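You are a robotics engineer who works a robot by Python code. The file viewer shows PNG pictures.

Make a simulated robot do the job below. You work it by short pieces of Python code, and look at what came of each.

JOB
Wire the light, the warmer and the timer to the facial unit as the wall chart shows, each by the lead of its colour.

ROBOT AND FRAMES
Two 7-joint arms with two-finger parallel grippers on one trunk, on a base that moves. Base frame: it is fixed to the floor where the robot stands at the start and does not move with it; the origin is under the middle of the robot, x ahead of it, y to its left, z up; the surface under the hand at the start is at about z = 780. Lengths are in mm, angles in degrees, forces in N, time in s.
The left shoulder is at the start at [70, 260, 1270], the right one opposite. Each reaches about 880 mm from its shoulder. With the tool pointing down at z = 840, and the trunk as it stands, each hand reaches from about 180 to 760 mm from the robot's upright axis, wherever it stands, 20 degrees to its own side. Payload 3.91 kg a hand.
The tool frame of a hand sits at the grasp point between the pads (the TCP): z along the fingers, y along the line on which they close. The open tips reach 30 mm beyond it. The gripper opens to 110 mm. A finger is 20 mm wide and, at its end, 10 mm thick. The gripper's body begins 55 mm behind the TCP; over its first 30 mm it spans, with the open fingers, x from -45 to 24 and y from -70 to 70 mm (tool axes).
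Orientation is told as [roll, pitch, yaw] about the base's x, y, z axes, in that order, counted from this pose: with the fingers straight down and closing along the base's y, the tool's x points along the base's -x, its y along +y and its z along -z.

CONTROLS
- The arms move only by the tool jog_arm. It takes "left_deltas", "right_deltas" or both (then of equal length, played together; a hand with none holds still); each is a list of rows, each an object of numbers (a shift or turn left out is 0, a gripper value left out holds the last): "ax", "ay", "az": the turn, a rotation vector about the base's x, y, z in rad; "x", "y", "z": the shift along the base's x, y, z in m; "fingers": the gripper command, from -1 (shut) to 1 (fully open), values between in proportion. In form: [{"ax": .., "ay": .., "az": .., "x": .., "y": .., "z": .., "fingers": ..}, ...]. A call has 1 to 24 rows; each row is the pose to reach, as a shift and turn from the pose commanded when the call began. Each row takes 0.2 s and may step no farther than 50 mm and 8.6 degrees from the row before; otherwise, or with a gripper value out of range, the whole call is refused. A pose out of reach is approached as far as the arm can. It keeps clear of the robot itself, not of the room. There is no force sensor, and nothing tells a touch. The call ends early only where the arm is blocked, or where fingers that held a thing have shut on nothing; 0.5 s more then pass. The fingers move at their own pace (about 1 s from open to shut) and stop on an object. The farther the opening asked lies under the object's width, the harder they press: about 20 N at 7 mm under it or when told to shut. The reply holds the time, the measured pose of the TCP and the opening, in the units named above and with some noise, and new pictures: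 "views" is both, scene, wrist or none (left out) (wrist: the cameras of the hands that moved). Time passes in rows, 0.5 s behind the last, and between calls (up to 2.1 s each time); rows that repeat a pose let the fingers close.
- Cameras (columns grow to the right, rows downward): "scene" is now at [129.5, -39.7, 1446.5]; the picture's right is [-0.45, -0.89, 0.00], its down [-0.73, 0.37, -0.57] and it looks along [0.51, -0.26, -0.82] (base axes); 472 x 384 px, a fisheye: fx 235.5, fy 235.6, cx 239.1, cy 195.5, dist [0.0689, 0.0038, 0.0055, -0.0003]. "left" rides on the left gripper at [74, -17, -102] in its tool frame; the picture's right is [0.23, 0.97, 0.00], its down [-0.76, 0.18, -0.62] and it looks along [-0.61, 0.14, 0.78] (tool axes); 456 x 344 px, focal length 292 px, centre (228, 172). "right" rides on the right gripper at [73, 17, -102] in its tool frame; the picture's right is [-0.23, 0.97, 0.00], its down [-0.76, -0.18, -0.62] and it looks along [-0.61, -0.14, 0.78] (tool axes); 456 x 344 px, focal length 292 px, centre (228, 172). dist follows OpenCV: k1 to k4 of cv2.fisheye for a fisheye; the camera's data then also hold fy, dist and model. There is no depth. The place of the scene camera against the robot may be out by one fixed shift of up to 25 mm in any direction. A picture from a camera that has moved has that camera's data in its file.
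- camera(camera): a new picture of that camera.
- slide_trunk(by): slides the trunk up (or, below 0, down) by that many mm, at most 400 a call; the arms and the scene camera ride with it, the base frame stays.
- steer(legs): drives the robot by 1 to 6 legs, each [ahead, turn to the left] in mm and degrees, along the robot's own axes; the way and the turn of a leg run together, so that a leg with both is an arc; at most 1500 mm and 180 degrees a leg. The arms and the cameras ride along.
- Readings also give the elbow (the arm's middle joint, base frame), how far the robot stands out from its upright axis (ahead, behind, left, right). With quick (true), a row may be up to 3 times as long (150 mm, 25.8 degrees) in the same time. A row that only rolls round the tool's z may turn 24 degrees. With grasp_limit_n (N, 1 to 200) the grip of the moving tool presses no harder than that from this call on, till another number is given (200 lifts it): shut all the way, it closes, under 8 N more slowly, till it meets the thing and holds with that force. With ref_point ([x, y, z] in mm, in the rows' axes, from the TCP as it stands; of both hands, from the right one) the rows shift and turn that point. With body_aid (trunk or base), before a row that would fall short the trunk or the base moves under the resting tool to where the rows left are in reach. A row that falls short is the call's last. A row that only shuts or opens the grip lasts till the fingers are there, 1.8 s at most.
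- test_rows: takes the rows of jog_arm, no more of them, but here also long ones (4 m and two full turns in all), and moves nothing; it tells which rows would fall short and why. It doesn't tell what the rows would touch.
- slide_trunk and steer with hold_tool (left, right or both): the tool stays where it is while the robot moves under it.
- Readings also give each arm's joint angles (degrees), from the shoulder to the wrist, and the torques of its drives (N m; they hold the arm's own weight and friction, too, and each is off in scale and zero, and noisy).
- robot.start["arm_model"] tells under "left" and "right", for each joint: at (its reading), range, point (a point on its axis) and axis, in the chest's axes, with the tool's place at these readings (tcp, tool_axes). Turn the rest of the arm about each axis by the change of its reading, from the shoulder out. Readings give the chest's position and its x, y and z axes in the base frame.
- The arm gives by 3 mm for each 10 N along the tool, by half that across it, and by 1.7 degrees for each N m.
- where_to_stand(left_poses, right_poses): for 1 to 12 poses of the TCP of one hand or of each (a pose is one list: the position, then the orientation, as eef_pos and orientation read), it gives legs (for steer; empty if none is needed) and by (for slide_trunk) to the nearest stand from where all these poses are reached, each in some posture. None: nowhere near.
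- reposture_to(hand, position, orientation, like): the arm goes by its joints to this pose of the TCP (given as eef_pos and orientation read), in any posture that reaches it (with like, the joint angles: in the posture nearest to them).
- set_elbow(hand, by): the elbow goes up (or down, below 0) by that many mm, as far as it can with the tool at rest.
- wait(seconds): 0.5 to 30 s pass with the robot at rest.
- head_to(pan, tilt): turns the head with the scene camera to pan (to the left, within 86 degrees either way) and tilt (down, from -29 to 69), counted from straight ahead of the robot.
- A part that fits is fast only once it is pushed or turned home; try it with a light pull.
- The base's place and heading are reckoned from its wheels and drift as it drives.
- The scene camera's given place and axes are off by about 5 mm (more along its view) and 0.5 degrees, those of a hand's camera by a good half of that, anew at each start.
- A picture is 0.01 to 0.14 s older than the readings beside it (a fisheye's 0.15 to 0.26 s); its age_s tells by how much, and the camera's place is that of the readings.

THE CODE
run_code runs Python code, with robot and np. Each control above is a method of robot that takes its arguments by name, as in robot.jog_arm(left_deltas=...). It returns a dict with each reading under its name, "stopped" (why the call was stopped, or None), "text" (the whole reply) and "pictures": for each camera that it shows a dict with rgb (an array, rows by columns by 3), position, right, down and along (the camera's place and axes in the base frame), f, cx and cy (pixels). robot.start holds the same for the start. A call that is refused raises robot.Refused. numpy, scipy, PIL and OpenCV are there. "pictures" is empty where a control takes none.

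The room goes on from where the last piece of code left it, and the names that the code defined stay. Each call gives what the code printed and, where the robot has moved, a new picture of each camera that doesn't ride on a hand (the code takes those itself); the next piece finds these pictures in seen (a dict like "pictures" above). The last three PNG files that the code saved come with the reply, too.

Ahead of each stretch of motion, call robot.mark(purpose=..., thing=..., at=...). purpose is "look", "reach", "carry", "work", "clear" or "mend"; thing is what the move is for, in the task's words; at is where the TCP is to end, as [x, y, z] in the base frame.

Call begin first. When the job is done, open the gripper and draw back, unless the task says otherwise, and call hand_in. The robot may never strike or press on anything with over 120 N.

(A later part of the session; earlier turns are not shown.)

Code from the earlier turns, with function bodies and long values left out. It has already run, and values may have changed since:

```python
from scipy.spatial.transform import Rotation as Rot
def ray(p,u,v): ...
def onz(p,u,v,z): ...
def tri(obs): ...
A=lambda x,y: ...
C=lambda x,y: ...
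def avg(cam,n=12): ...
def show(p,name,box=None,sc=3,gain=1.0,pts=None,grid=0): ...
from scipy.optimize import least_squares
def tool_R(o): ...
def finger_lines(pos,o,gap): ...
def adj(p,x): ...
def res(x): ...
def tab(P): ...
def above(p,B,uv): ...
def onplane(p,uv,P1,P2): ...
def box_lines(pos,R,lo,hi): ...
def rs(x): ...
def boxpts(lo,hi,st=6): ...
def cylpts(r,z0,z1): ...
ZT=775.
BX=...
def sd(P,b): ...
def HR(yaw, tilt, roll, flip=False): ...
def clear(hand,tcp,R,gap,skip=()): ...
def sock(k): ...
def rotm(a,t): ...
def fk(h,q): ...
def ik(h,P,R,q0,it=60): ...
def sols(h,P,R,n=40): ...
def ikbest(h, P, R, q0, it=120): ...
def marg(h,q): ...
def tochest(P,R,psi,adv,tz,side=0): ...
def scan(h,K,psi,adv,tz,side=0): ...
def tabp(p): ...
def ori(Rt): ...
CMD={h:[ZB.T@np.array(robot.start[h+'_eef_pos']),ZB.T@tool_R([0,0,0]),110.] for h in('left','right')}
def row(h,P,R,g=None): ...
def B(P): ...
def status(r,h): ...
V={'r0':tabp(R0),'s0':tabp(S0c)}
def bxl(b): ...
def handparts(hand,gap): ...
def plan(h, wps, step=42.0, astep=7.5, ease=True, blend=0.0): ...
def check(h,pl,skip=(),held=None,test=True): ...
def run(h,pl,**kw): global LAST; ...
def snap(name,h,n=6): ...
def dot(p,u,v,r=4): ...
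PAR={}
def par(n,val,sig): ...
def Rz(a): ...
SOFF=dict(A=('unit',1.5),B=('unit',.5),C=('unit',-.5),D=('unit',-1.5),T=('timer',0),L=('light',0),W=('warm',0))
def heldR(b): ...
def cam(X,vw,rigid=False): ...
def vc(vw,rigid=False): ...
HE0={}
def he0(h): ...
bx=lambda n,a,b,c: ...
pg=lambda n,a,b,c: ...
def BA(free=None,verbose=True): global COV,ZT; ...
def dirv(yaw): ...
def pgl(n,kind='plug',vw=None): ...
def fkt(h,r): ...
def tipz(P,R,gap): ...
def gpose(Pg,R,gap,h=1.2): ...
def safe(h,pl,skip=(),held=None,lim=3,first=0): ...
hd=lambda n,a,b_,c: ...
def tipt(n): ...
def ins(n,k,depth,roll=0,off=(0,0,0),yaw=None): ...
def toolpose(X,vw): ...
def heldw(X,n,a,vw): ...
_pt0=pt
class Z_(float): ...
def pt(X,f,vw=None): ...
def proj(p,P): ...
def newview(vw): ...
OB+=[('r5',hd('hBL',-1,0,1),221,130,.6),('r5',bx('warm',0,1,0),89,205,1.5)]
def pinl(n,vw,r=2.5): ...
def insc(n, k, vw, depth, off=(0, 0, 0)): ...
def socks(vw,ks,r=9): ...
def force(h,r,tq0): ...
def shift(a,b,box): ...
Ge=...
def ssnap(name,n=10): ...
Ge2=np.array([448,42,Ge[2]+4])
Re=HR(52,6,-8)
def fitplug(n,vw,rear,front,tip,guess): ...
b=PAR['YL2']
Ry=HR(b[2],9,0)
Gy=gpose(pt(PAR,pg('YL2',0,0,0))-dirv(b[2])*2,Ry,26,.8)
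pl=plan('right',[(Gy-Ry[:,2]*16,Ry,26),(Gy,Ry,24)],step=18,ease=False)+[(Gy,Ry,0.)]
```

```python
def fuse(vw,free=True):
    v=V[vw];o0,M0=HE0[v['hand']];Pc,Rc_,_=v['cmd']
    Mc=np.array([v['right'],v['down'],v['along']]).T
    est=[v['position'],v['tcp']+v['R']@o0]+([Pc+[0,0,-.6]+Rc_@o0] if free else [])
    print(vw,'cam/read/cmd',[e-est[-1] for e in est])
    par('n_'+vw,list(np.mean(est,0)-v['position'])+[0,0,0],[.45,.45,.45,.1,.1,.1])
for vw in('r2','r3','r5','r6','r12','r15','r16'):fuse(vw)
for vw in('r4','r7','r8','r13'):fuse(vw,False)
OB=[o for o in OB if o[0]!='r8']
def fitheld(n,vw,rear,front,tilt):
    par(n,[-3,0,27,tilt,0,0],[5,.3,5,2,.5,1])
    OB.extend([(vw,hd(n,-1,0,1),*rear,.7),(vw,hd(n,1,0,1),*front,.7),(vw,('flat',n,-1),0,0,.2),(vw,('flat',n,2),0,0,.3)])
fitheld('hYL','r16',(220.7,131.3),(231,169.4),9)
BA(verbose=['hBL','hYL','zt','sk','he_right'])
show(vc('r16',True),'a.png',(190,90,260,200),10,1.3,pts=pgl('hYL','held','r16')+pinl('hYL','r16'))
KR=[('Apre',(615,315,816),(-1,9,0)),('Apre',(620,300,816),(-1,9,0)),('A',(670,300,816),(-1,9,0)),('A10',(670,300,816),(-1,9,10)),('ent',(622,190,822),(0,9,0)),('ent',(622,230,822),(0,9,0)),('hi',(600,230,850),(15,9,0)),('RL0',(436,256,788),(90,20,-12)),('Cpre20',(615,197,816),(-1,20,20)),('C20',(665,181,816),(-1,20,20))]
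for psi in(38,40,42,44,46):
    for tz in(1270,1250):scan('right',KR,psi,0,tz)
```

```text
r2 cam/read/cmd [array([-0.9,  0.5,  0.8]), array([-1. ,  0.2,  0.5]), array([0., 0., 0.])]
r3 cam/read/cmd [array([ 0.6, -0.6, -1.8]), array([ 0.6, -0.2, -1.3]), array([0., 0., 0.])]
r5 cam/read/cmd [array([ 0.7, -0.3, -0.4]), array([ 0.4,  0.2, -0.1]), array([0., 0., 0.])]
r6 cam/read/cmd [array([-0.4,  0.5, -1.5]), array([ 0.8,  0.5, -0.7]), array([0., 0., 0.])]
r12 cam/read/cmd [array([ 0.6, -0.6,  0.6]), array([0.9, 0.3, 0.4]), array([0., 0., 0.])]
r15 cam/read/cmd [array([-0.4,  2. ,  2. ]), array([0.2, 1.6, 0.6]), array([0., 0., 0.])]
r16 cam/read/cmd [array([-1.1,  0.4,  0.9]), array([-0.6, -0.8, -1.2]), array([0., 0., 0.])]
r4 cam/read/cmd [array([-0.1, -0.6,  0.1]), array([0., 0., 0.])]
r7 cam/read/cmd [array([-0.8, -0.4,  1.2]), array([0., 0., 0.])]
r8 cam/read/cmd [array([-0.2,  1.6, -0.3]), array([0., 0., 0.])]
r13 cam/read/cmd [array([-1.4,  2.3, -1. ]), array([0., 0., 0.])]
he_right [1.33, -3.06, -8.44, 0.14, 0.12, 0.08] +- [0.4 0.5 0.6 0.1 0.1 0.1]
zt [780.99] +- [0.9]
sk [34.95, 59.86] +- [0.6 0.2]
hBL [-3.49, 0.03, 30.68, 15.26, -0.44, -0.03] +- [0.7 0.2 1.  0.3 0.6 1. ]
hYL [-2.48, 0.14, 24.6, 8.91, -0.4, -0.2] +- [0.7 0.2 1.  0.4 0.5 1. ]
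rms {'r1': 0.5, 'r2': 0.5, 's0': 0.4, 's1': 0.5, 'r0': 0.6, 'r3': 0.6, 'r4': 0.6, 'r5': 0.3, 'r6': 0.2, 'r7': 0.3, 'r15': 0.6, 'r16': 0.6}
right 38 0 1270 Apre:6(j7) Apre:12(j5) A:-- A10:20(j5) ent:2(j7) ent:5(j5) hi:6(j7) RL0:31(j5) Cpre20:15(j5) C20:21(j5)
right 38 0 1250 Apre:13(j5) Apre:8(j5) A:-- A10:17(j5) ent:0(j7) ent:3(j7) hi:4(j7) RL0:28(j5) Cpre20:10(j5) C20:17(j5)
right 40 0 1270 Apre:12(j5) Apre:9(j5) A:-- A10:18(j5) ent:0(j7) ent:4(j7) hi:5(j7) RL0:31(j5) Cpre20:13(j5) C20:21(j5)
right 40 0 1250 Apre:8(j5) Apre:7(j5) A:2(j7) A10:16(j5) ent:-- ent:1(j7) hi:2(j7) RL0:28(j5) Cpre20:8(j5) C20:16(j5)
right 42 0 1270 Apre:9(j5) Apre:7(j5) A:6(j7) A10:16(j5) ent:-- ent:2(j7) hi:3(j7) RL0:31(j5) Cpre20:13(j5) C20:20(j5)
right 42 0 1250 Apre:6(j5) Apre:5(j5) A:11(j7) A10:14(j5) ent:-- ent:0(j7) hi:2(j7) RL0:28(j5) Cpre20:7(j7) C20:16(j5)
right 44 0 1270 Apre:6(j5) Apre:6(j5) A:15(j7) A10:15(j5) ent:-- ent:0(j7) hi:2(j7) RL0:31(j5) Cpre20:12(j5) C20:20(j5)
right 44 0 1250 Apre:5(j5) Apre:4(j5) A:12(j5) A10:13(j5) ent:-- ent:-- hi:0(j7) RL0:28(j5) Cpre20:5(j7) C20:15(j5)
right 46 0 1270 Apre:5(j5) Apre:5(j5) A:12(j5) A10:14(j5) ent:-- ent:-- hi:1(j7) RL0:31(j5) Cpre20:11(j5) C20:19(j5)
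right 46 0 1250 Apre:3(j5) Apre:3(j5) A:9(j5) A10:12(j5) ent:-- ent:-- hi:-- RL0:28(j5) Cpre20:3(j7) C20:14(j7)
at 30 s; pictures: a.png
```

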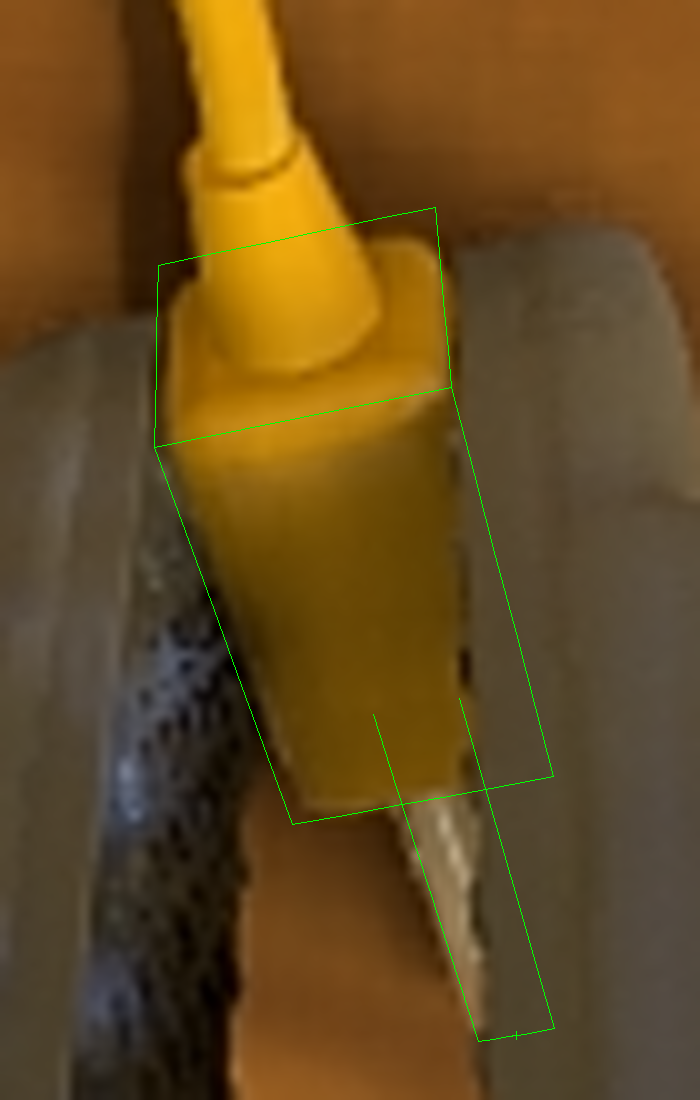

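```python
BX['unit']=(673.5,210.6,-1.5,257,140,ZT,ZT+109)
for roll in(0,6,10,14):print(roll,[clear('right',*ins('hYL','A',d,roll),16,('unit',)) for d in(-8,-4,15,31)])
robot.mark(purpose='carry',thing='plug of the yellow lead to socket A',at=B(ins('hYL','A',0,10)[0]))
pl=plan('right',[(CMD['right'][0]+[10,0,22],HR(40,9,3),None),(np.array([592,160,850.]),HR(22,9,10),None)],blend=1)
if safe('right',pl,held=16,lim=6):
    run('right',pl)
    LAST=robot.steer(legs=[[0,15]],hold_tool='both');print(LAST['text']);status(LAST,'right')
    p=snap('r17','right');show(vc('r17'),'a.png',None,2.8,1.3,pts=[pt(PAR,k) for k in 'ABCDW'],grid=20)
```

```text
0 [(6.8, 'timer', 'rail'), (10.6, 'timer', 'rail'), (18.0, 'unit', 'motor'), (8.7, 'unit', 'rail')]
6 [(5.8, 'timer', 'rail'), (9.5, 'timer', 'rail'), (15.6, 'unit', 'motor'), (4.3, 'unit', 'rail')]
10 [(4.5, 'timer', 'rail'), (8.5, 'timer', 'rail'), (13.5, 'unit', 'motor'), (4.0, 'unit', 'rail')]
14 [(3.4, 'timer', 'rail'), (7.3, 'timer', 'rail'), (10.9, 'unit', 'motor'), (4.0, 'unit', 'rail')]
rows 5 min clear [((13.3, 'table', 'fing'), 0), ((20.5, 'timer', 'rail'), 1), ((26.5, 'timer', 'rail'), 2)]
every row is in reach
t 31.1 stop None | tab [591.7 161.5 850.3] err [-0.3  1.5  0.3] rot err [ 0.1 -0.1 -0. ] gap 14.0
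 q [76.7, 13.9, -99.6, 70.7, -60.1, -10.4, 147.4] tq [24.71, -0.7, 7.05, 0.5, 0.41, 0.0, -0.11] elbow [ 526.8 -116.9 1179.4] chest [0.8, -0.4, 1270.0] [1.4, 0.3, 0.2]
t: 34.3
left_eef_pos: [560.1, 400.9, 1049.7]
left_orientation: [0.1, 0.3, 0.3]
left_finger_gap: 110.1
left_joint angles: [101.6, 18.1, -108.6, 60.6, -82.5, 17.0, 117.0]
left_joint torques: [33.99, -1.91, 7.83, -1.45, 0.24, -0.08, 0.04]
left_elbow: [327.8, 447.4, 1334.5]
right_eef_pos: [606.0, -92.9, 850.0]
right_orientation: [10.0, -8.9, -3.6]
right_finger_gap: 14.0
right_joint angles: [75.4, 36.5, -99.0, 90.8, -59.5, -16.9, 157.9]
right_joint torques: [22.1, 1.98, 7.7, 1.11, 0.41, -0.01, -0.1]
right_elbow: [486.1, -349.5, 1183.5]
trunk travel left (down, up): [-780.0, 160.0]
robot x, y, heading: [4.0, 1.7, 15.2]
stands out: [700.0, 284.0, 431.0, 535.0]
chest position: [0.9, -0.4, 1270.4]
chest axes: [[0.9659, 0.2589, -0.0003], [-0.2589, 0.9659, -0.0001], [0.0003, 0.0002, 1.0]]
head pan, tilt: [-26.5, 54.9]
t 34.3 stop None | tab [591.4 161.6 850. ] err [-0.6  1.6  0. ] rot err [-0.1 -0.1 -0. ] gap 14.0
 q [75.4, 36.5, -99.0, 90.8, -59.5, -16.9, 157.9] tq [22.1, 1.98, 7.7, 1.11, 0.41, -0.01, -0.1] elbow [ 586.2 -121.6 1183.5] chest [0.9, -0.4, 1270.4] [4.0, 1.7, 15.2]
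at 34 s; pictures: scene, a.png
```

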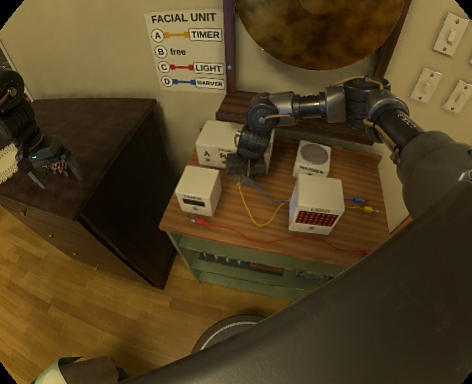

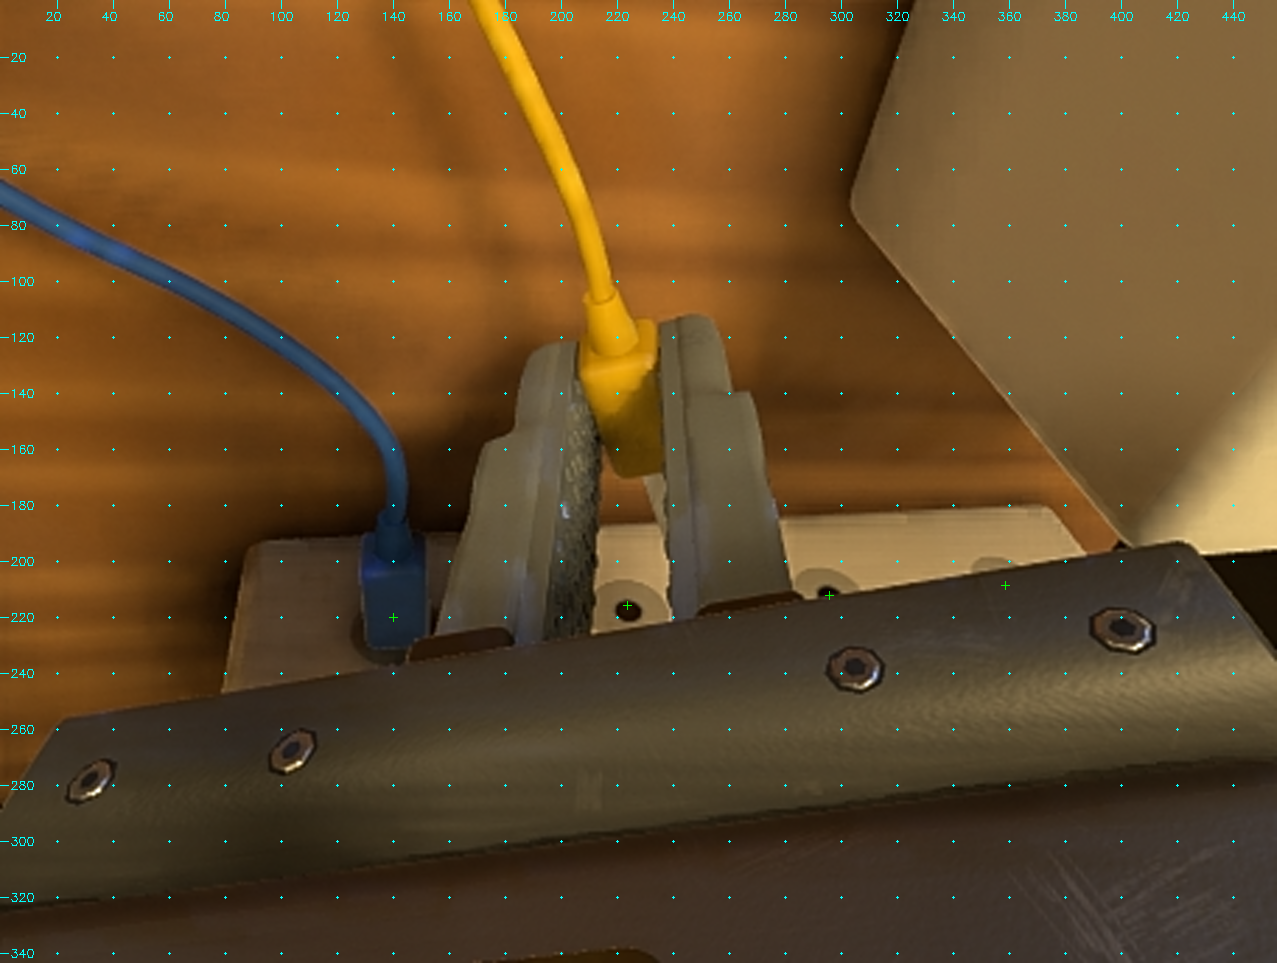

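```python
MV=[]
def moved(box,name,sig=(6,3,2)):par(name,[0,0,0],sig);MV.append((box,name))
def curbox(X,n,vw=None):
    b=np.array(X[n],float)
    for bn,m in (MV if vw is None else V[vw].get('mv',[])):
        if bn==n:b[:3]+=X[m]
    return b
def pt(X,f,vw=None):
    if isinstance(f,str) and f in SOFF:
        b=curbox(X,SOFF[f][0],vw);return np.array([b[0],b[1],X['zt'][0]+X['sk'][0]])+Rz(b[2])@[0,SOFF[f][1]*X['sk'][1],0]+(X['d'+f] if 'd'+f in X else 0)
    if not isinstance(f,str):
        if f[0]=='flat':return Z_(heldw(X,f[1],f[2],vw)[2]-X['zt'][0]-X['plug'][0]/2)
        if f[0]=='box':
            b=curbox(X,f[1],vw);return np.array([b[0],b[1],X['zt'][0]])+Rz(b[2])@[f[2]*b[4]+(1-2*f[2])*1.2,f[3]*(b[3]/2-1.2),f[4]*b[5]+(1-2*f[4])*1.2]
    return _pt0(X,f,vw)
ODO=[None]
_snap=snap
def snap(name,h,n=6,free=True):
    v=_snap(name,h,n);v['mv']=list(MV);v['last']=LAST
    if ODO[0]:v['odo']=ODO[0]
    if h not in HE0:he0(h)
    fuse(name,free);return v
def socks(vw,ks,r=9):
    for k in ks:
        uv=proj(cam(PAR,vw),pt(PAR,k,vw)) if isinstance(ks,str) else ks[k];d=dot(V[vw],*uv,r);print(vw,k,d,np.array(d)-proj(cam(PAR,vw),pt(PAR,k,vw)));OB.append((vw,k,*d,.3))
def w2o(P,R=None):
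    if ODO[0] is None:return (np.array(P,float),R)
    x=PAR[ODO[0]];Z=Rz(-x[2]);return Z@(np.array(P,float)-[x[0],x[1],0]),(None if R is None else Z@R)
def o2w(P,R):
    if ODO[0] is None:return P,R
    x=PAR[ODO[0]];Z=Rz(x[2]);return Z@np.array(P,float)+[x[0],x[1],0],Z@R
def syaw(k):return curbox(PAR,SOFF[k][0])[2]
def ins(n,k,depth,roll=0,off=(0,0,0),yaw=None):
    b=PAR[n];yw=syaw(k) if yaw is None else yaw
    R=(Rot.from_euler('z',yw,degrees=True)*Rot.from_euler('x',roll,degrees=True)).as_matrix()@heldR(b).T
    return w2o(pt(PAR,k)+dirv(yw)*depth+np.array(off)-R@tipt(n),R)
def insc(n,k,vw,depth,off=(0,0,0)):
    P,R,_=V[vw]['cmd'];d=pt(PAR,k,vw)+dirv(curbox(PAR,SOFF[k][0],vw)[2])*depth+np.array(off)-heldw(PAR,n,2,vw)
    if 'odo' in V[vw]:d=Rz(-PAR[V[vw]['odo']][2])@d
    return (P+d,R,0.)
def upd():
    for n in('unit','timer','light','warm'):b=curbox(PAR,n);BX[n]=(b[0],b[1],b[2],b[3],b[4],ZT,ZT+b[5]+1)
def safe(h,pl,skip=(),held=None,lim=3,first=0):
    upd();c=sorted((clear(h,*o2w(P,R),held or g,skip),i) for i,(P,R,g) in enumerate(pl) if i>=first);print('rows',len(pl),'min clear',c[:3])
    sub=pl if len(pl)<=24 else [pl[int(round(i))] for i in np.linspace(0,len(pl)-1,24)]
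    t=robot.test_rows(**{h+'_deltas':[row(h,P,R) for P,R,g in sub]})['text'];print(t)
    return c[0][0][0]>=lim and 'every row' in t
moved('unit','mv_u1')
for vw in('r11','r12','r13','r15','r16','r17'):V[vw]['mv']=list(MV)
fuse('r11',False);fuse('r17',False)
socks('r11',dict(C=(335,133)));socks('r12',dict(C=(138,200)),7)
par('odo1',[0,0,0],[3,3,.5]);ODO[0]='odo1';V['r17']['odo']='odo1';socks('r17',dict(C=(224,218)),6)
BA(verbose=['mv_u1','odo1']);print(pt(PAR,'A'))
CMD['right'][0]=CMD['right'][0]+[-.3,1,0]
pl=plan('right',[(*ins('hYL','A',-10,9,(-2,-112,10)),None),(*ins('hYL','A',-6,9,(-1,-45,3)),None)],step=30,blend=.7)
print(robot.test_rows(right_deltas=[row('right',P,R) for P,R,g in pl]+[row('right',*ins('hYL','A',d,9)) for d in(-5,15,42)])['text'])
if safe('right',pl,held=16,lim=5):
    run('right',pl);p=snap('r18','right');show(vc('r18'),'a.png',None,2.8,1.5,pts=[pt(PAR,k) for k in 'ABCD'],grid=20)
```

```text
r11 cam/read/cmd [array([-0.1, -0.1, -0.1]), array([0., 0., 0.])]
r17 cam/read/cmd [array([-0. ,  0.6, -0.6]), array([0., 0., 0.])]
r11 C (334.96, 132.38) [-0.9  6.4]
r12 C (137.37, 200.15) [-5.7 -0. ]
r17 C (224.19, 218.3) [0.1 2.9]
mv_u1 [3.99, -0.8, 0.24] +- [1.2 0.5 2. ]
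odo1 [0.12, -0.27, -0.1] +- [1.3 2.6 0.2]
rms {'r1': 0.5, 'r2': 0.5, 's0': 0.4, 's1': 0.5, 'r0': 0.6, 'r3': 0.6, 'r4': 0.6, 'r5': 0.3, 'r6': 0.2, 'r7': 0.3, 'r15': 0.6, 'r16': 0.6, 'r11': 0.3, 'r12': 0.3, 'r17': 0.0}
[680.3 300.1 816. ]
every row is in reach
rows 7 min clear [((11.1, 'timer', 'rail'), 6), ((11.2, 'timer', 'rail'), 5), ((14.3, 'timer', 'rail'), 4)]
every row is in reach
t 36.2 stop None | tab [622.8 253.4 844. ] err [ 1.  -0.7  1.5] rot err [-0.1 -0.   0. ] gap 14.0
 q [68.9, 19.3, -81.0, 61.5, -70.2, -25.2, 165.9] tq [24.48, 0.64, 6.68, 1.97, 0.59, -0.14, -0.03] elbow [ 545.6  -15.8 1143.6] chest [0.2, 0.4, 1271.1] [3.9, 1.7, 15.2]
r18 cam/read/cmd [array([-1.1,  0.9,  2. ]), array([ 1. , -0.5,  2. ]), array([0., 0., 0.])]
at 36 s; pictures: scene, a.png
```

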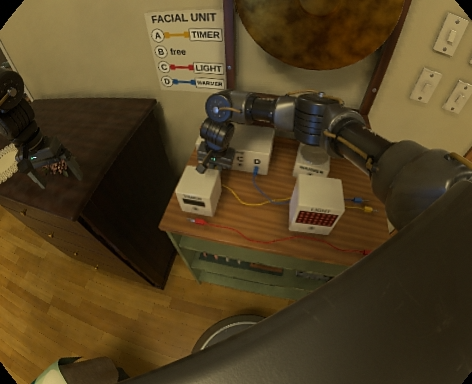

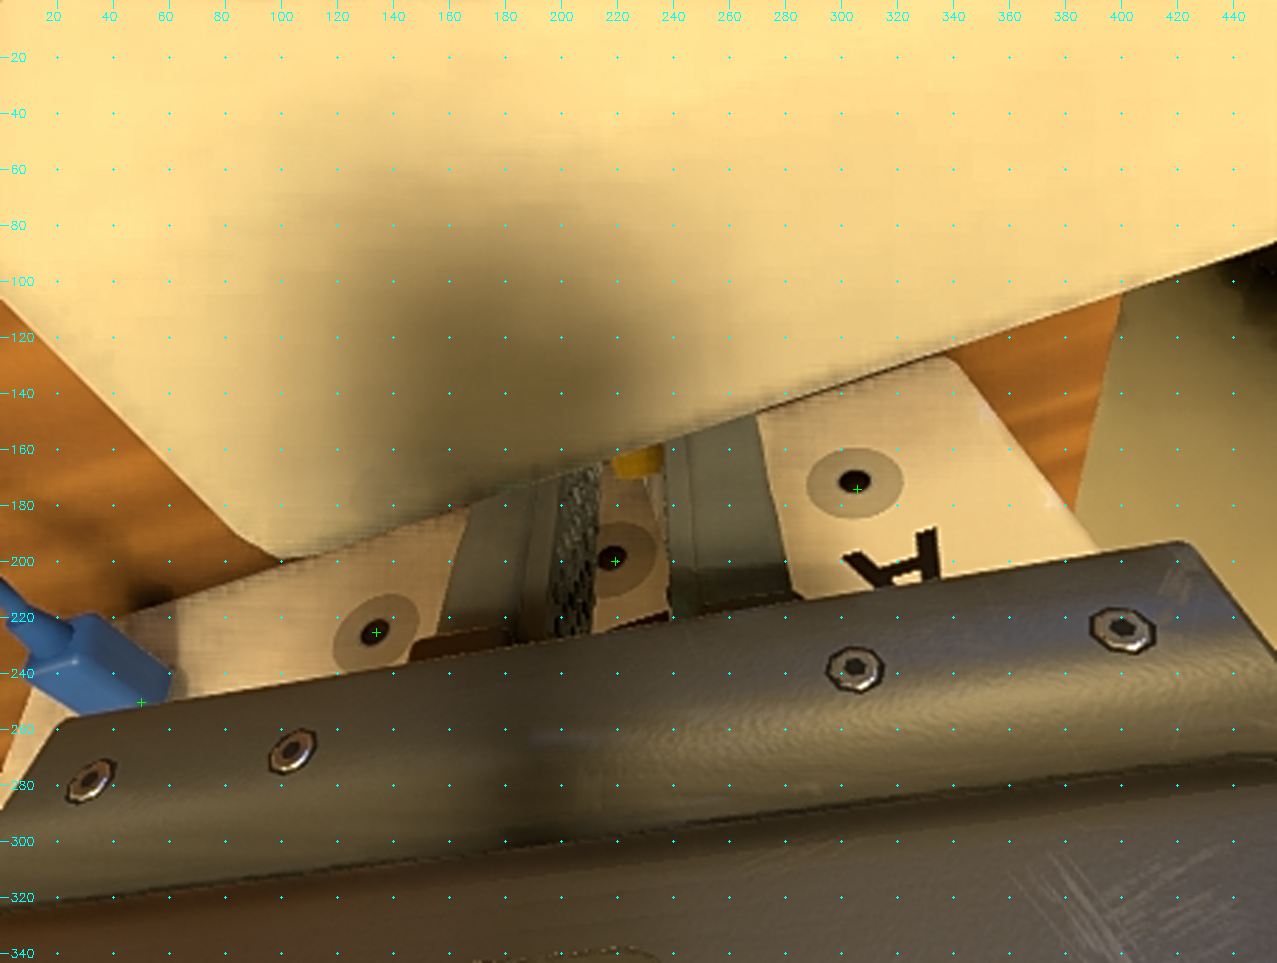

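```python
fuse('r18',False)
socks('r18',dict(C=(133,226),A=(305,171)),8);OB.append(('r18','B',218.3,198.7,.5))
BA(verbose=['mv_u1','odo1','hYL']);print(pt(PAR,'A'),syaw('A'),heldw(PAR,'hYL',2,'r18')-pt(PAR,'A'))
def bias(vw):
    P,R=toolpose(PAR,vw);P,R=w2o(P,R);return P-V[vw]['cmd'][0]
bi=bias('r18');print(bi)
def insb(*a,**k):P,R=ins(*a,**k);return (P-bi,R,0.)
pl=[insb('hYL','A',-4,9,(0,-30,1)),insb('hYL','A',-3.5,9,(0,-10,0)),insb('hYL','A',-3.5,9,(0,-2,0)),insb('hYL','A',-3,9,(0,0,0))]
if safe('right',pl,held=16,lim=5):
    run('right',pl);p=snap('r19','right',free=False);show(vc('r19'),'a.png',(40,130,330,260),4.5,1.7,pts=[pt(PAR,k) for k in 'ABCD'],grid=10)
    socks('r19','BC',8);BA(verbose=['mv_u1']);print(heldw(PAR,'hYL',2,'r19')-pt(PAR,'A'))
```

```text
r18 cam/read/cmd [array([-2. ,  1.5,  0. ]), array([0., 0., 0.])]
r18 C (133.41, 225.37) [-0.7  0.9]
r18 A (304.79, 171.46) [-0.6 -2. ]
hYL [-2.43, 0.14, 24.43, 8.91, -0.4, -0.2] +- [0.7 0.2 1.  0.4 0.5 1. ]
mv_u1 [3.28, -0.8, 1.52] +- [0.7 0.5 0.4]
odo1 [0.04, -0.05, -0.1] +- [1.1 2.6 0.2]
rms {'r1': 0.5, 'r2': 0.5, 's0': 0.4, 's1': 0.5, 'r0': 0.6, 'r3': 0.6, 'r4': 0.6, 'r5': 0.3, 'r6': 0.2, 'r7': 0.3, 'r15': 0.6, 'r16': 0.6, 'r11': 0.3, 'r12': 0.3, 'r17': 0.1, 'r18': 0.2}
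[677.5 300.  816.1] -0.4036784618056273 [ -4.3 -44.    4.5]
[0.1 0.5 1.4]
rows 4 min clear [((11.2, 'timer', 'rail'), 0), ((11.4, 'timer', 'rail'), 1), ((11.4, 'timer', 'rail'), 2)]
every row is in reach
t 37.2 stop None | tab [624.3 296.4 838.3] err [ 1.3 -0.7  0.2] rot err [-0.3 -0.1 -0.2] gap 14.0
 q [70.3, 10.9, -82.5, 46.6, -66.8, -22.0, 158.7] tq [25.62, -0.01, 5.57, 1.87, 0.6, -0.14, -0.03] elbow [ 521.7   32.2 1148.3] chest [0.3, 0.4, 1271.1] [3.9, 1.7, 15.2]
r19 cam/read/cmd [array([-1.5,  1.1, -0.9]), array([0., 0., 0.])]
r19 B (154.21, 226.06) [-0.9  3.2]
r19 C (69.01, 247.1) [ 0.5 -1.7]
mv_u1 [3.3, -0.71, 1.54] +- [0.7 0.5 0.3]
  big ('r19', 'B') [ 0.4 -2.6]
  big ('r19', 'C') [-0.4  1.9]
rms {'r1': 0.5, 'r2': 0.5, 's0': 0.4, 's1': 0.5, 'r0': 0.6, 'r3': 0.6, 'r4': 0.6, 'r5': 0.4, 'r6': 0.2, 'r7': 0.3, 'r15': 0.6, 'r16': 0.6, 'r11': 0.3, 'r12': 0.3, 'r17': 0.2, 'r18': 0.5, 'r19': 5.5}
[-2.9  0.1 -1.2]
at 37 s; pictures: scene, a.png
```

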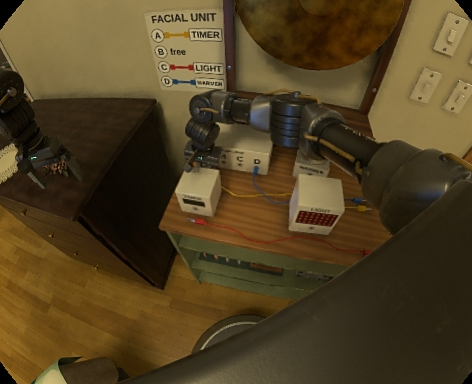

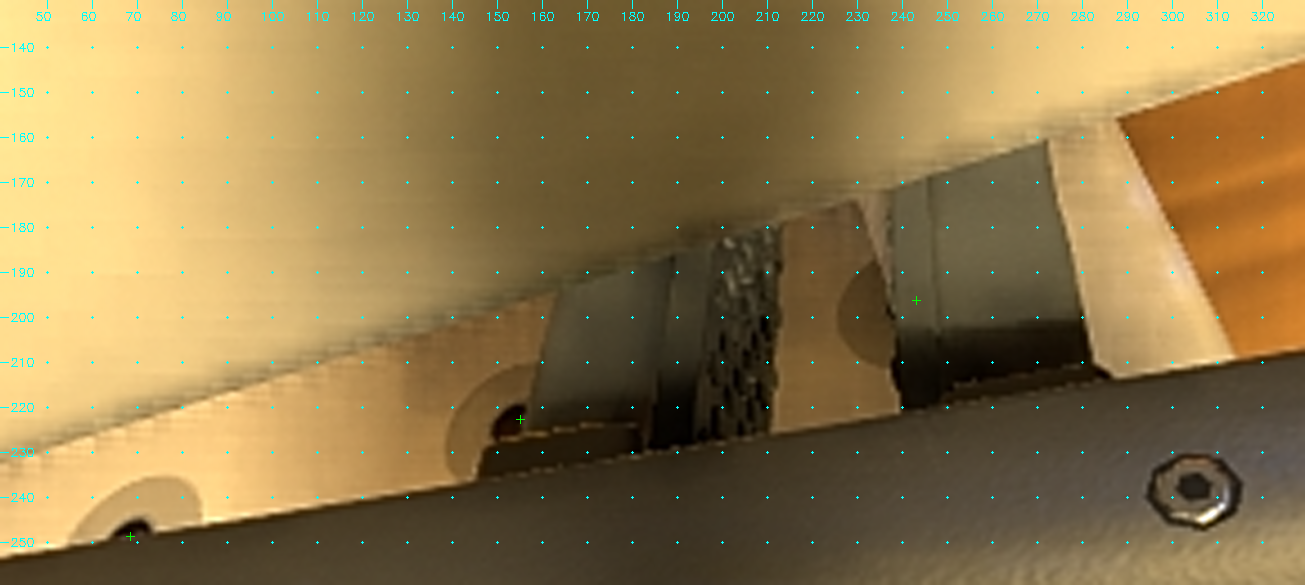

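```python
from scipy.ndimage import map_coordinates
RING=[10.7]
def visR(u,v):  # right hand, shut on a plug
    return (v<256-(u-20)*0.158-3)&((u<min(184-(v-130)*.0,1e9)-26-(v-160)*.1-3)|((u>216)&(u<234)&(v>166))|(u>270+(v-140)*.17+3))
def ringfit(vw,k,vis,add=True,fitr=False,uv0=None,w=4.5):
    c=cam(PAR,vw);S_=pt(PAR,k,vw);e=dirv(curbox(PAR,SOFF[k][0],vw)[2]+90);g=np.log(np.asarray(V[vw]['rgb'],float).mean(2)+3);c0=proj(c,S_)
    d=np.zeros(2) if uv0 is None else np.array(uv0)-c0;rr=RING[0]
    for it in range(3):
        A_=[];b_=[];an=np.linspace(0,2*np.pi,72,endpoint=False);ww=w if it==0 else 2
        for a in an:
            F=lambda a,r:proj(c,S_+r*(np.cos(a)*e+np.sin(a)*np.array([0,0,1])))+d
            q=F(a,rr);t=F(a+.01,rr)-q;n=np.array([t[1],-t[0]]);n/=np.linalg.norm(n);n*=np.sign(n@(q-c0-d))
            if not(vis(*q) and 3<q[0]<452 and 3<q[1]<340):continue
            s_=np.arange(-ww,ww+.01,.1);f=lambda o:map_coordinates(g,[q[1]+(s_+o)*n[1],q[0]+(s_+o)*n[0]],order=1)
            gr=f(.9)-f(-.9);i=gr.argmax()
            if 0<i<len(s_)-1 and .08<gr[i]<.6:A_.append([*n,n@(F(a,rr+1)-q)]);b_.append(s_[i])
        A_=np.array(A_);b_=np.array(b_)
        if len(b_)<6:print(vw,k,'too few');return None
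        M=A_ if fitr else A_[:,:2];x=least_squares(lambda x:M@x-b_,np.zeros(M.shape[1]),loss='cauchy',f_scale=.3).x;d=d+x[:2]
        if fitr:rr+=x[2]
    print(vw,k,'n',len(b_),'shift',np.round(d,2),'r',round(rr,2),'rms',round(float(np.median(np.abs(M@x-b_))),2))
    if add:OB.append((vw,k,*(c0+d),.3 if len(b_)>40 else .5))
    return rr
OB=[o for o in OB if o[0]!='r19'];BA(verbose=False)
r_=[ringfit('r18','A',visR,False,True),ringfit('r5','C',visR,False,True),ringfit('r11','C',visR,False,True)];RING[0]=np.mean(r_)
ringfit('r19','A',visR);ringfit('r19','B',lambda u,v:u<153 and v<228);ringfit('r19','C',visR)
BA(verbose=['mv_u1']);print(heldw(PAR,'hYL',2,'r19')-pt(PAR,'A'))
```

```text
rms {'r1': 0.5, 'r2': 0.5, 's0': 0.4, 's1': 0.5, 'r0': 0.6, 'r3': 0.6, 'r4': 0.6, 'r5': 0.3, 'r6': 0.2, 'r7': 0.3, 'r15': 0.6, 'r16': 0.6, 'r11': 0.3, 'r12': 0.3, 'r17': 0.1, 'r18': 0.2}
r18 A n 72 shift [-0.2  0.3] r 10.98 rms 0.1
r5 C n 72 shift [-0.1  0.1] r 11.05 rms 0.1
r11 C n 72 shift [-0.1  0.3] r 11.05 rms 0.1
r19 A n 24 shift [-0.9  1.3] r 11.03 rms 0.11
r19 B n 17 shift [-0.7  1.3] r 11.03 rms 0.09
r19 C n 28 shift [-0.3  1.3] r 11.03 rms 0.08
mv_u1 [3.25, -0.78, 1.55] +- [0.7 0.5 0.3]
rms {'r1': 0.5, 'r2': 0.5, 's0': 0.4, 's1': 0.5, 'r0': 0.6, 'r3': 0.6, 'r4': 0.6, 'r5': 0.3, 'r6': 0.2, 'r7': 0.3, 'r15': 0.6, 'r16': 0.6, 'r11': 0.3, 'r12': 0.4, 'r17': 0.2, 'r18': 0.3, 'r19': 0.3}
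[-2.8  0.  -1.6]
at 37 s; pictures: none, as the robot has not moved
```

```python
TQ0=np.array(LAST['right_joint torques']);off=(0,.4,.1)
robot.mark(purpose='work',thing='plug of the yellow lead into socket A',at=B(insc('hYL','A','r19',31)[0]))
pl=[insc('hYL','A','r19',d,off) for d in(-2,1,5,10)]
if safe('right',pl,held=16,skip=('unit',)):
    run('right',pl);F=force('right',LAST,TQ0);print(F);p=snap('r20','right',free=False)
    ringfit('r20','A',visR);ringfit('r20','C',visR);BA(['n_r20']);e=heldw(PAR,'hYL',2,'r20')-pt(PAR,'A');print(e)
    show(vc('r20'),'a.png',(40,100,330,260),4.5,1.7,pts=[pt(PAR,k) for k in 'ABCD'],grid=10)
    pl=[insc('hYL','A','r19',d,off) for d in(18,25,30,34,37)]
    if F[0]<4 and e[0]>7 and safe('right',pl[:3],held=16,skip=('unit',),lim=2):
        run('right',pl);print(force('right',LAST,TQ0));p=snap('r21','right',free=False)
        show(vc('r21'),'b.png',(20,90,330,260),4.5,1.7,pts=[pt(PAR,k) for k in 'ABCD'],grid=10)
```

```text
rows 4 min clear [((12.6, 'timer', 'rail'), 0), ((15.6, 'timer', 'rail'), 1), ((15.6, 'unit', 'motor'), 3)]
every row is in reach
t 38.5 stop None | tab [636.2 296.7 839.8] err [ 0.4 -0.6 -0.1] rot err [-0.3 -0.1 -0.2] gap 13.9
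 q [71.0, 10.1, -82.7, 42.6, -66.2, -20.4, 156.0] tq [27.63, -0.9, 5.42, 1.36, 1.23, -0.12, -0.19] elbow [ 516.9   40.7 1154.1] chest [-0.3, -0.1, 1270.1] [3.9, 1.7, 15.2]
[ 1.2  2.1 -0.3]
r20 cam/read/cmd [array([-1.7,  1.3, -0.2]), array([0., 0., 0.])]
r20 A n 28 shift [ 0.2 -0.2] r 11.03 rms 0.09
r20 C n 50 shift [1.2 0. ] r 11.03 rms 0.1
rms {'r1': 0.5, 'r2': 0.5, 's0': 0.4, 's1': 0.5, 'r0': 0.6, 'r3': 0.6, 'r4': 0.6, 'r5': 0.3, 'r6': 0.2, 'r7': 0.3, 'r15': 0.6, 'r16': 0.6, 'r11': 0.3, 'r12': 0.4, 'r17': 0.2, 'r18': 0.3, 'r19': 0.3, 'r20': 0.5}
[ 8.7 -0.6  0.4]
rows 3 min clear [((5.7, 'unit', 'rail'), 2), ((10.7, 'unit', 'rail'), 1), ((14.3, 'unit', 'motor'), 0)]
every row is in reach
t 39.9 stop None | tab [656.6 298.  839.9] err [-6.2  0.8  0. ] rot err [-0.3  0.6 -0.1] gap 14.0
 q [72.3, 6.9, -83.7, 30.9, -64.5, -15.0, 148.5] tq [31.66, 5.62, 3.74, -1.75, 2.99, -2.13, -0.22] elbow [ 507.3   56.2 1159.2] chest [-1.6, 0.3, 1270.8] [3.9, 1.7, 15.2]
[12.8  2.1 -0.8]
r21 cam/read/cmd [array([-2.4, -0.3, -0.4]), array([0., 0., 0.])]
at 40 s; pictures: scene, a.png, b.png
```

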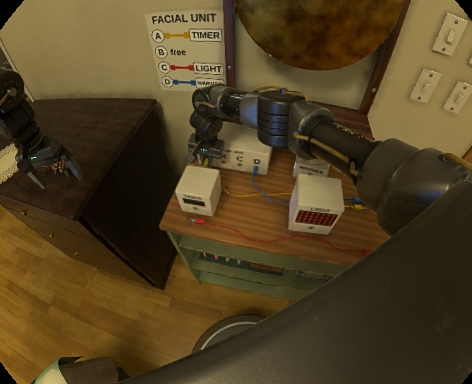

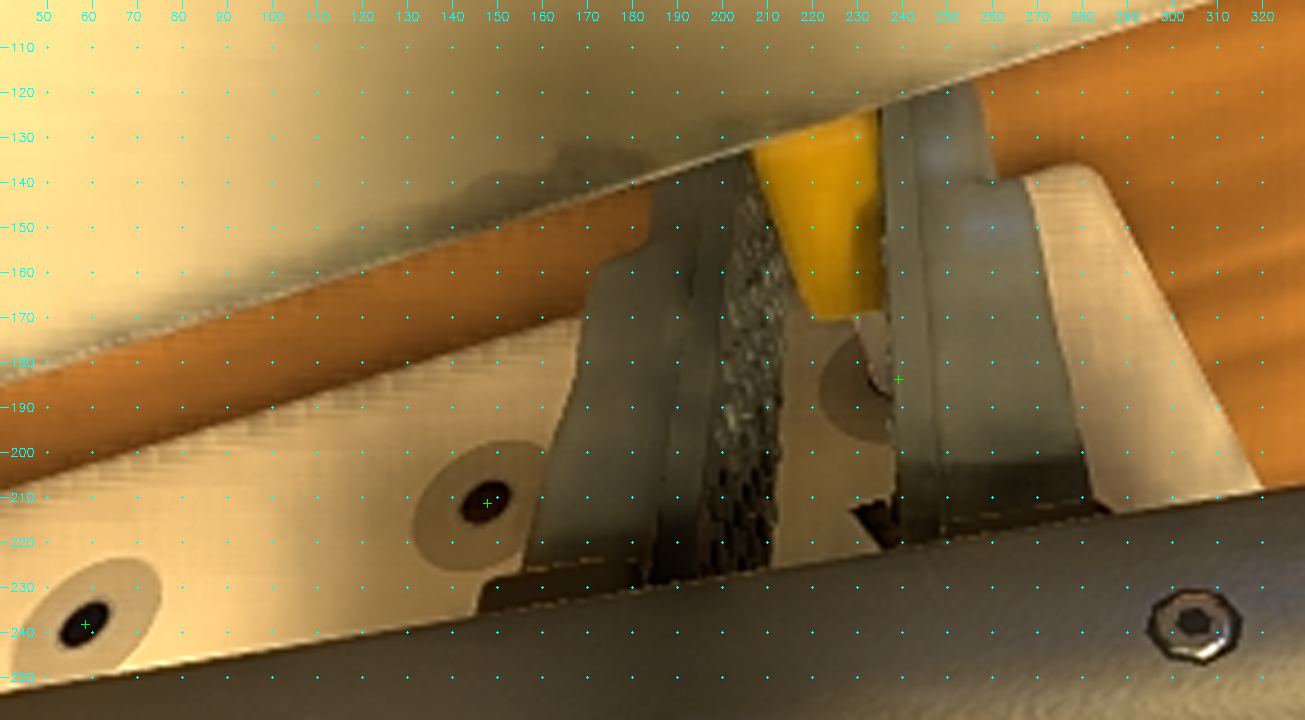

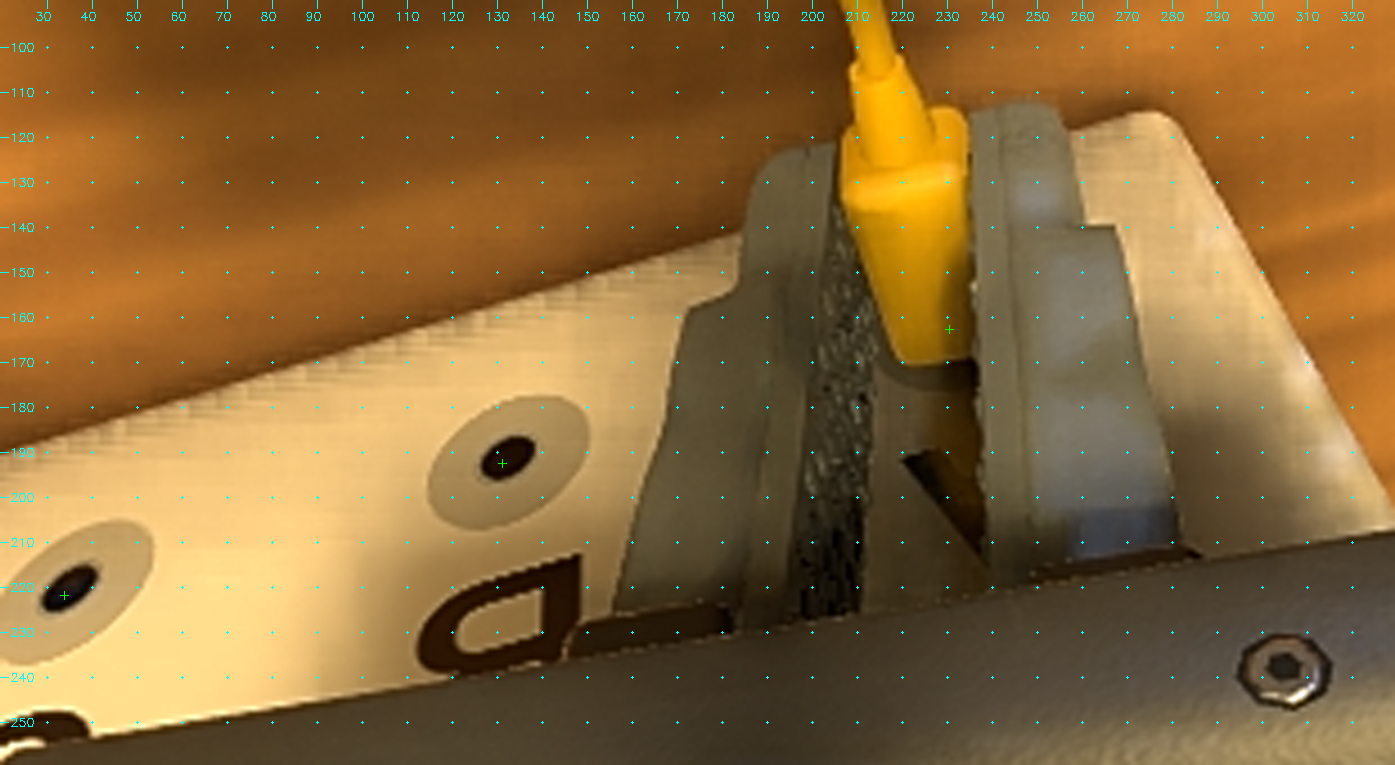

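```python
def depth(n,k,vw):
    S_=pt(PAR,k,vw);e=heldw(PAR,n,1,vw)-S_;d=S_-cam(PAR,vw)['position'];e=e-d*e[2]/d[2]
    return Rz(-curbox(PAR,SOFF[k][0],vw)[2])@e
ringfit('r21','B',visR);ringfit('r21','C',visR);BA(['n_r21'])
print('A',depth('hYL','A','r21'),'D pulled',depth('hBL','D','r11'),'D first',depth('hBL','D','r7'))
print(shift('r16','r21',(210,104,232,130)),shift('r5','r11',(210,104,232,136)))
```

```text
r21 B n 72 shift [ 1.5 -1.1] r 11.03 rms 0.11
r21 C n 72 shift [ 1.8 -1.4] r 11.03 rms 0.1
rms {'r1': 0.5, 'r2': 0.5, 's0': 0.4, 's1': 0.5, 'r0': 0.6, 'r3': 0.6, 'r4': 0.6, 'r5': 0.3, 'r6': 0.2, 'r7': 0.3, 'r15': 0.6, 'r16': 0.6, 'r11': 0.3, 'r12': 0.4, 'r17': 0.2, 'r18': 0.3, 'r19': 0.3, 'r20': 0.5, 'r21': 0.3}
A [-1.4 -0.1  0. ] D pulled [-0.3  0.1  0. ] D first [-2.2 -0.1  0. ]
[0.83, -0.25, -0.6] [0.83, -0.25, -0.6]
at 40 s; pictures: none, as the robot has not moved
```

```python
run('right',[insc('hYL','A','r19',d,off) for d in(39,40.5)]);print(force('right',LAST,TQ0))
moved('unit','mv_u2',(2,1,1));p=snap('r22','right',free=False)
ringfit('r22','B',visR);ringfit('r22','C',visR);BA(['n_r22','mv_u2'])
print('A',depth('hYL','A','r22'),shift('r21','r22',(210,104,232,130)),shift('r21','r22',(216,172,234,205)))
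show(vc('r22'),'b.png',(20,90,330,260),4.5,1.7,pts=[pt(PAR,k) for k in 'ABCD'],grid=10)
```

```text
t 40.6 stop None | tab [660.5 298.8 840.9] err [-5.8  1.6  1. ] rot err [-0.2  0.8 -0.2] gap 14.0
 q [72.5, 5.9, -84.0, 28.2, -64.1, -13.7, 147.0] tq [32.05, 5.94, 2.8, -1.78, 2.61, -2.19, -0.27] elbow [ 505.1   64.8 1158.7] chest [-1.7, 0.6, 1270.8] [4.0, 1.7, 15.2]
[12.   0.3  0.4]
r22 cam/read/cmd [array([-1.9,  0.1,  0.5]), array([0., 0., 0.])]
r22 B n 72 shift [6.  3.5] r 11.03 rms 0.22
r22 C n 72 shift [6.  2.2] r 11.03 rms 0.2
mv_u2 [2.98, 1.37, -0.98] +- [0.6 0.5 0.3]
rms {'r1': 0.5, 'r2': 0.5, 's0': 0.4, 's1': 0.5, 'r0': 0.6, 'r3': 0.6, 'r4': 0.6, 'r5': 0.3, 'r6': 0.2, 'r7': 0.3, 'r15': 0.6, 'r16': 0.6, 'r11': 0.3, 'r12': 0.4, 'r17': 0.2, 'r18': 0.3, 'r19': 0.3, 'r20': 0.5, 'r21': 0.3, 'r22': 0.3}
A [-1.4  0.3  0. ] [0.98, 0.0, -0.4] [0.98, 0.0, -0.3]
at 41 s; pictures: scene, b.png
```

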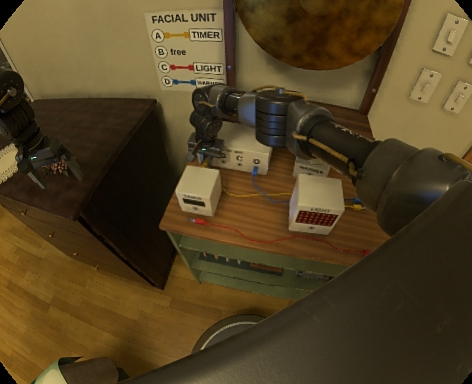

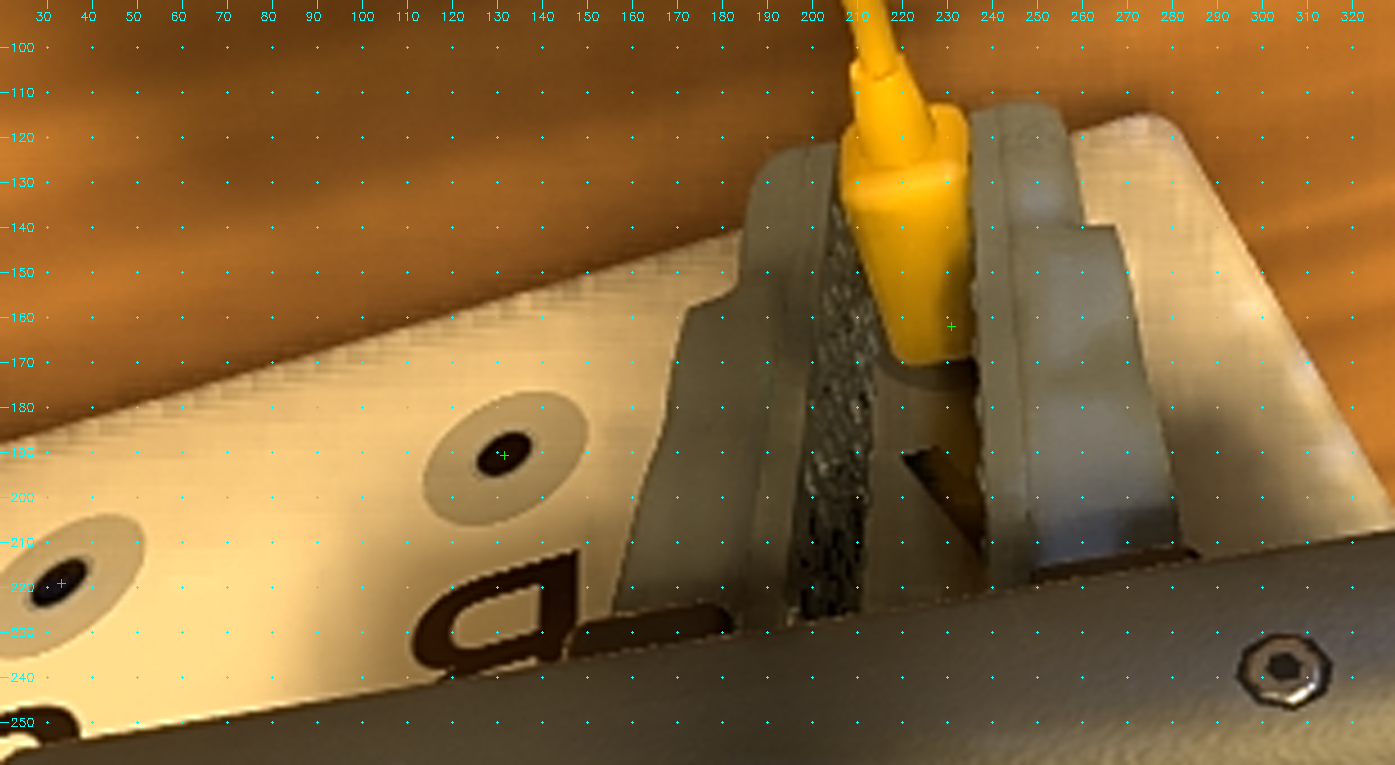

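```python
def gapmm(n,k,vw,sides=(-.55,-.4,-.25,-.1,0.05)):
    # plug's front top edge against the ring's rim, along the picture of the plug's axis
    c=cam(PAR,vw,True);v=V[vw];b=PAR[n];w,l,pn=PAR['plug'];W=lambda a,y,z:proj(c,v['tcp']+v['R']@(b[:3]+heldR(b)@[a,y,z]))
    img=np.log(np.asarray(v['rgb'],float)+5);out=[]
    for s_ in sides:
        y=s_*w/2;res=[]
        for z,rng_ in((w/2,(-2.5,1.8)),(np.sqrt(11.03**2-y*y),(-2,6))):
            a=l/2+np.arange(*rng_,.05);f=lambda o:np.array([map_coordinates(img[...,ch],np.array([W(x+o,y,z) for x in a]).T[::-1],order=3) for ch in range(3)])
            gr=np.linalg.norm(f(.6)-f(-.6),axis=0);res.append(a[gr.argmax()]-l/2)
        out.append(res)
    out=np.array(out);return np.round(np.median(out,0),2).tolist(),round(float(np.median(out[:,1]-out[:,0])),2)
for vw in('r7','r8','r9','r10','r11'):print(vw,gapmm('hBL','D',vw))
for vw in('r21','r22'):print(vw,gapmm('hYL','A',vw))
show(V['r13'],'a.png',(0,115,120,205),10,2.2)
```

```text
r7 ([-0.3, 2.75], 3.15)
r8 ([-0.6, 0.8], 1.4)
r9 ([-0.65, 0.7], 1.35)
r10 ([-0.8, 0.85], 1.65)
r11 ([-0.8, 0.85], 1.65)
r21 ([-0.1, 1.35], 1.6)
r22 ([-0.15, 1.25], 1.45)
at 41 s; pictures: a.png
```

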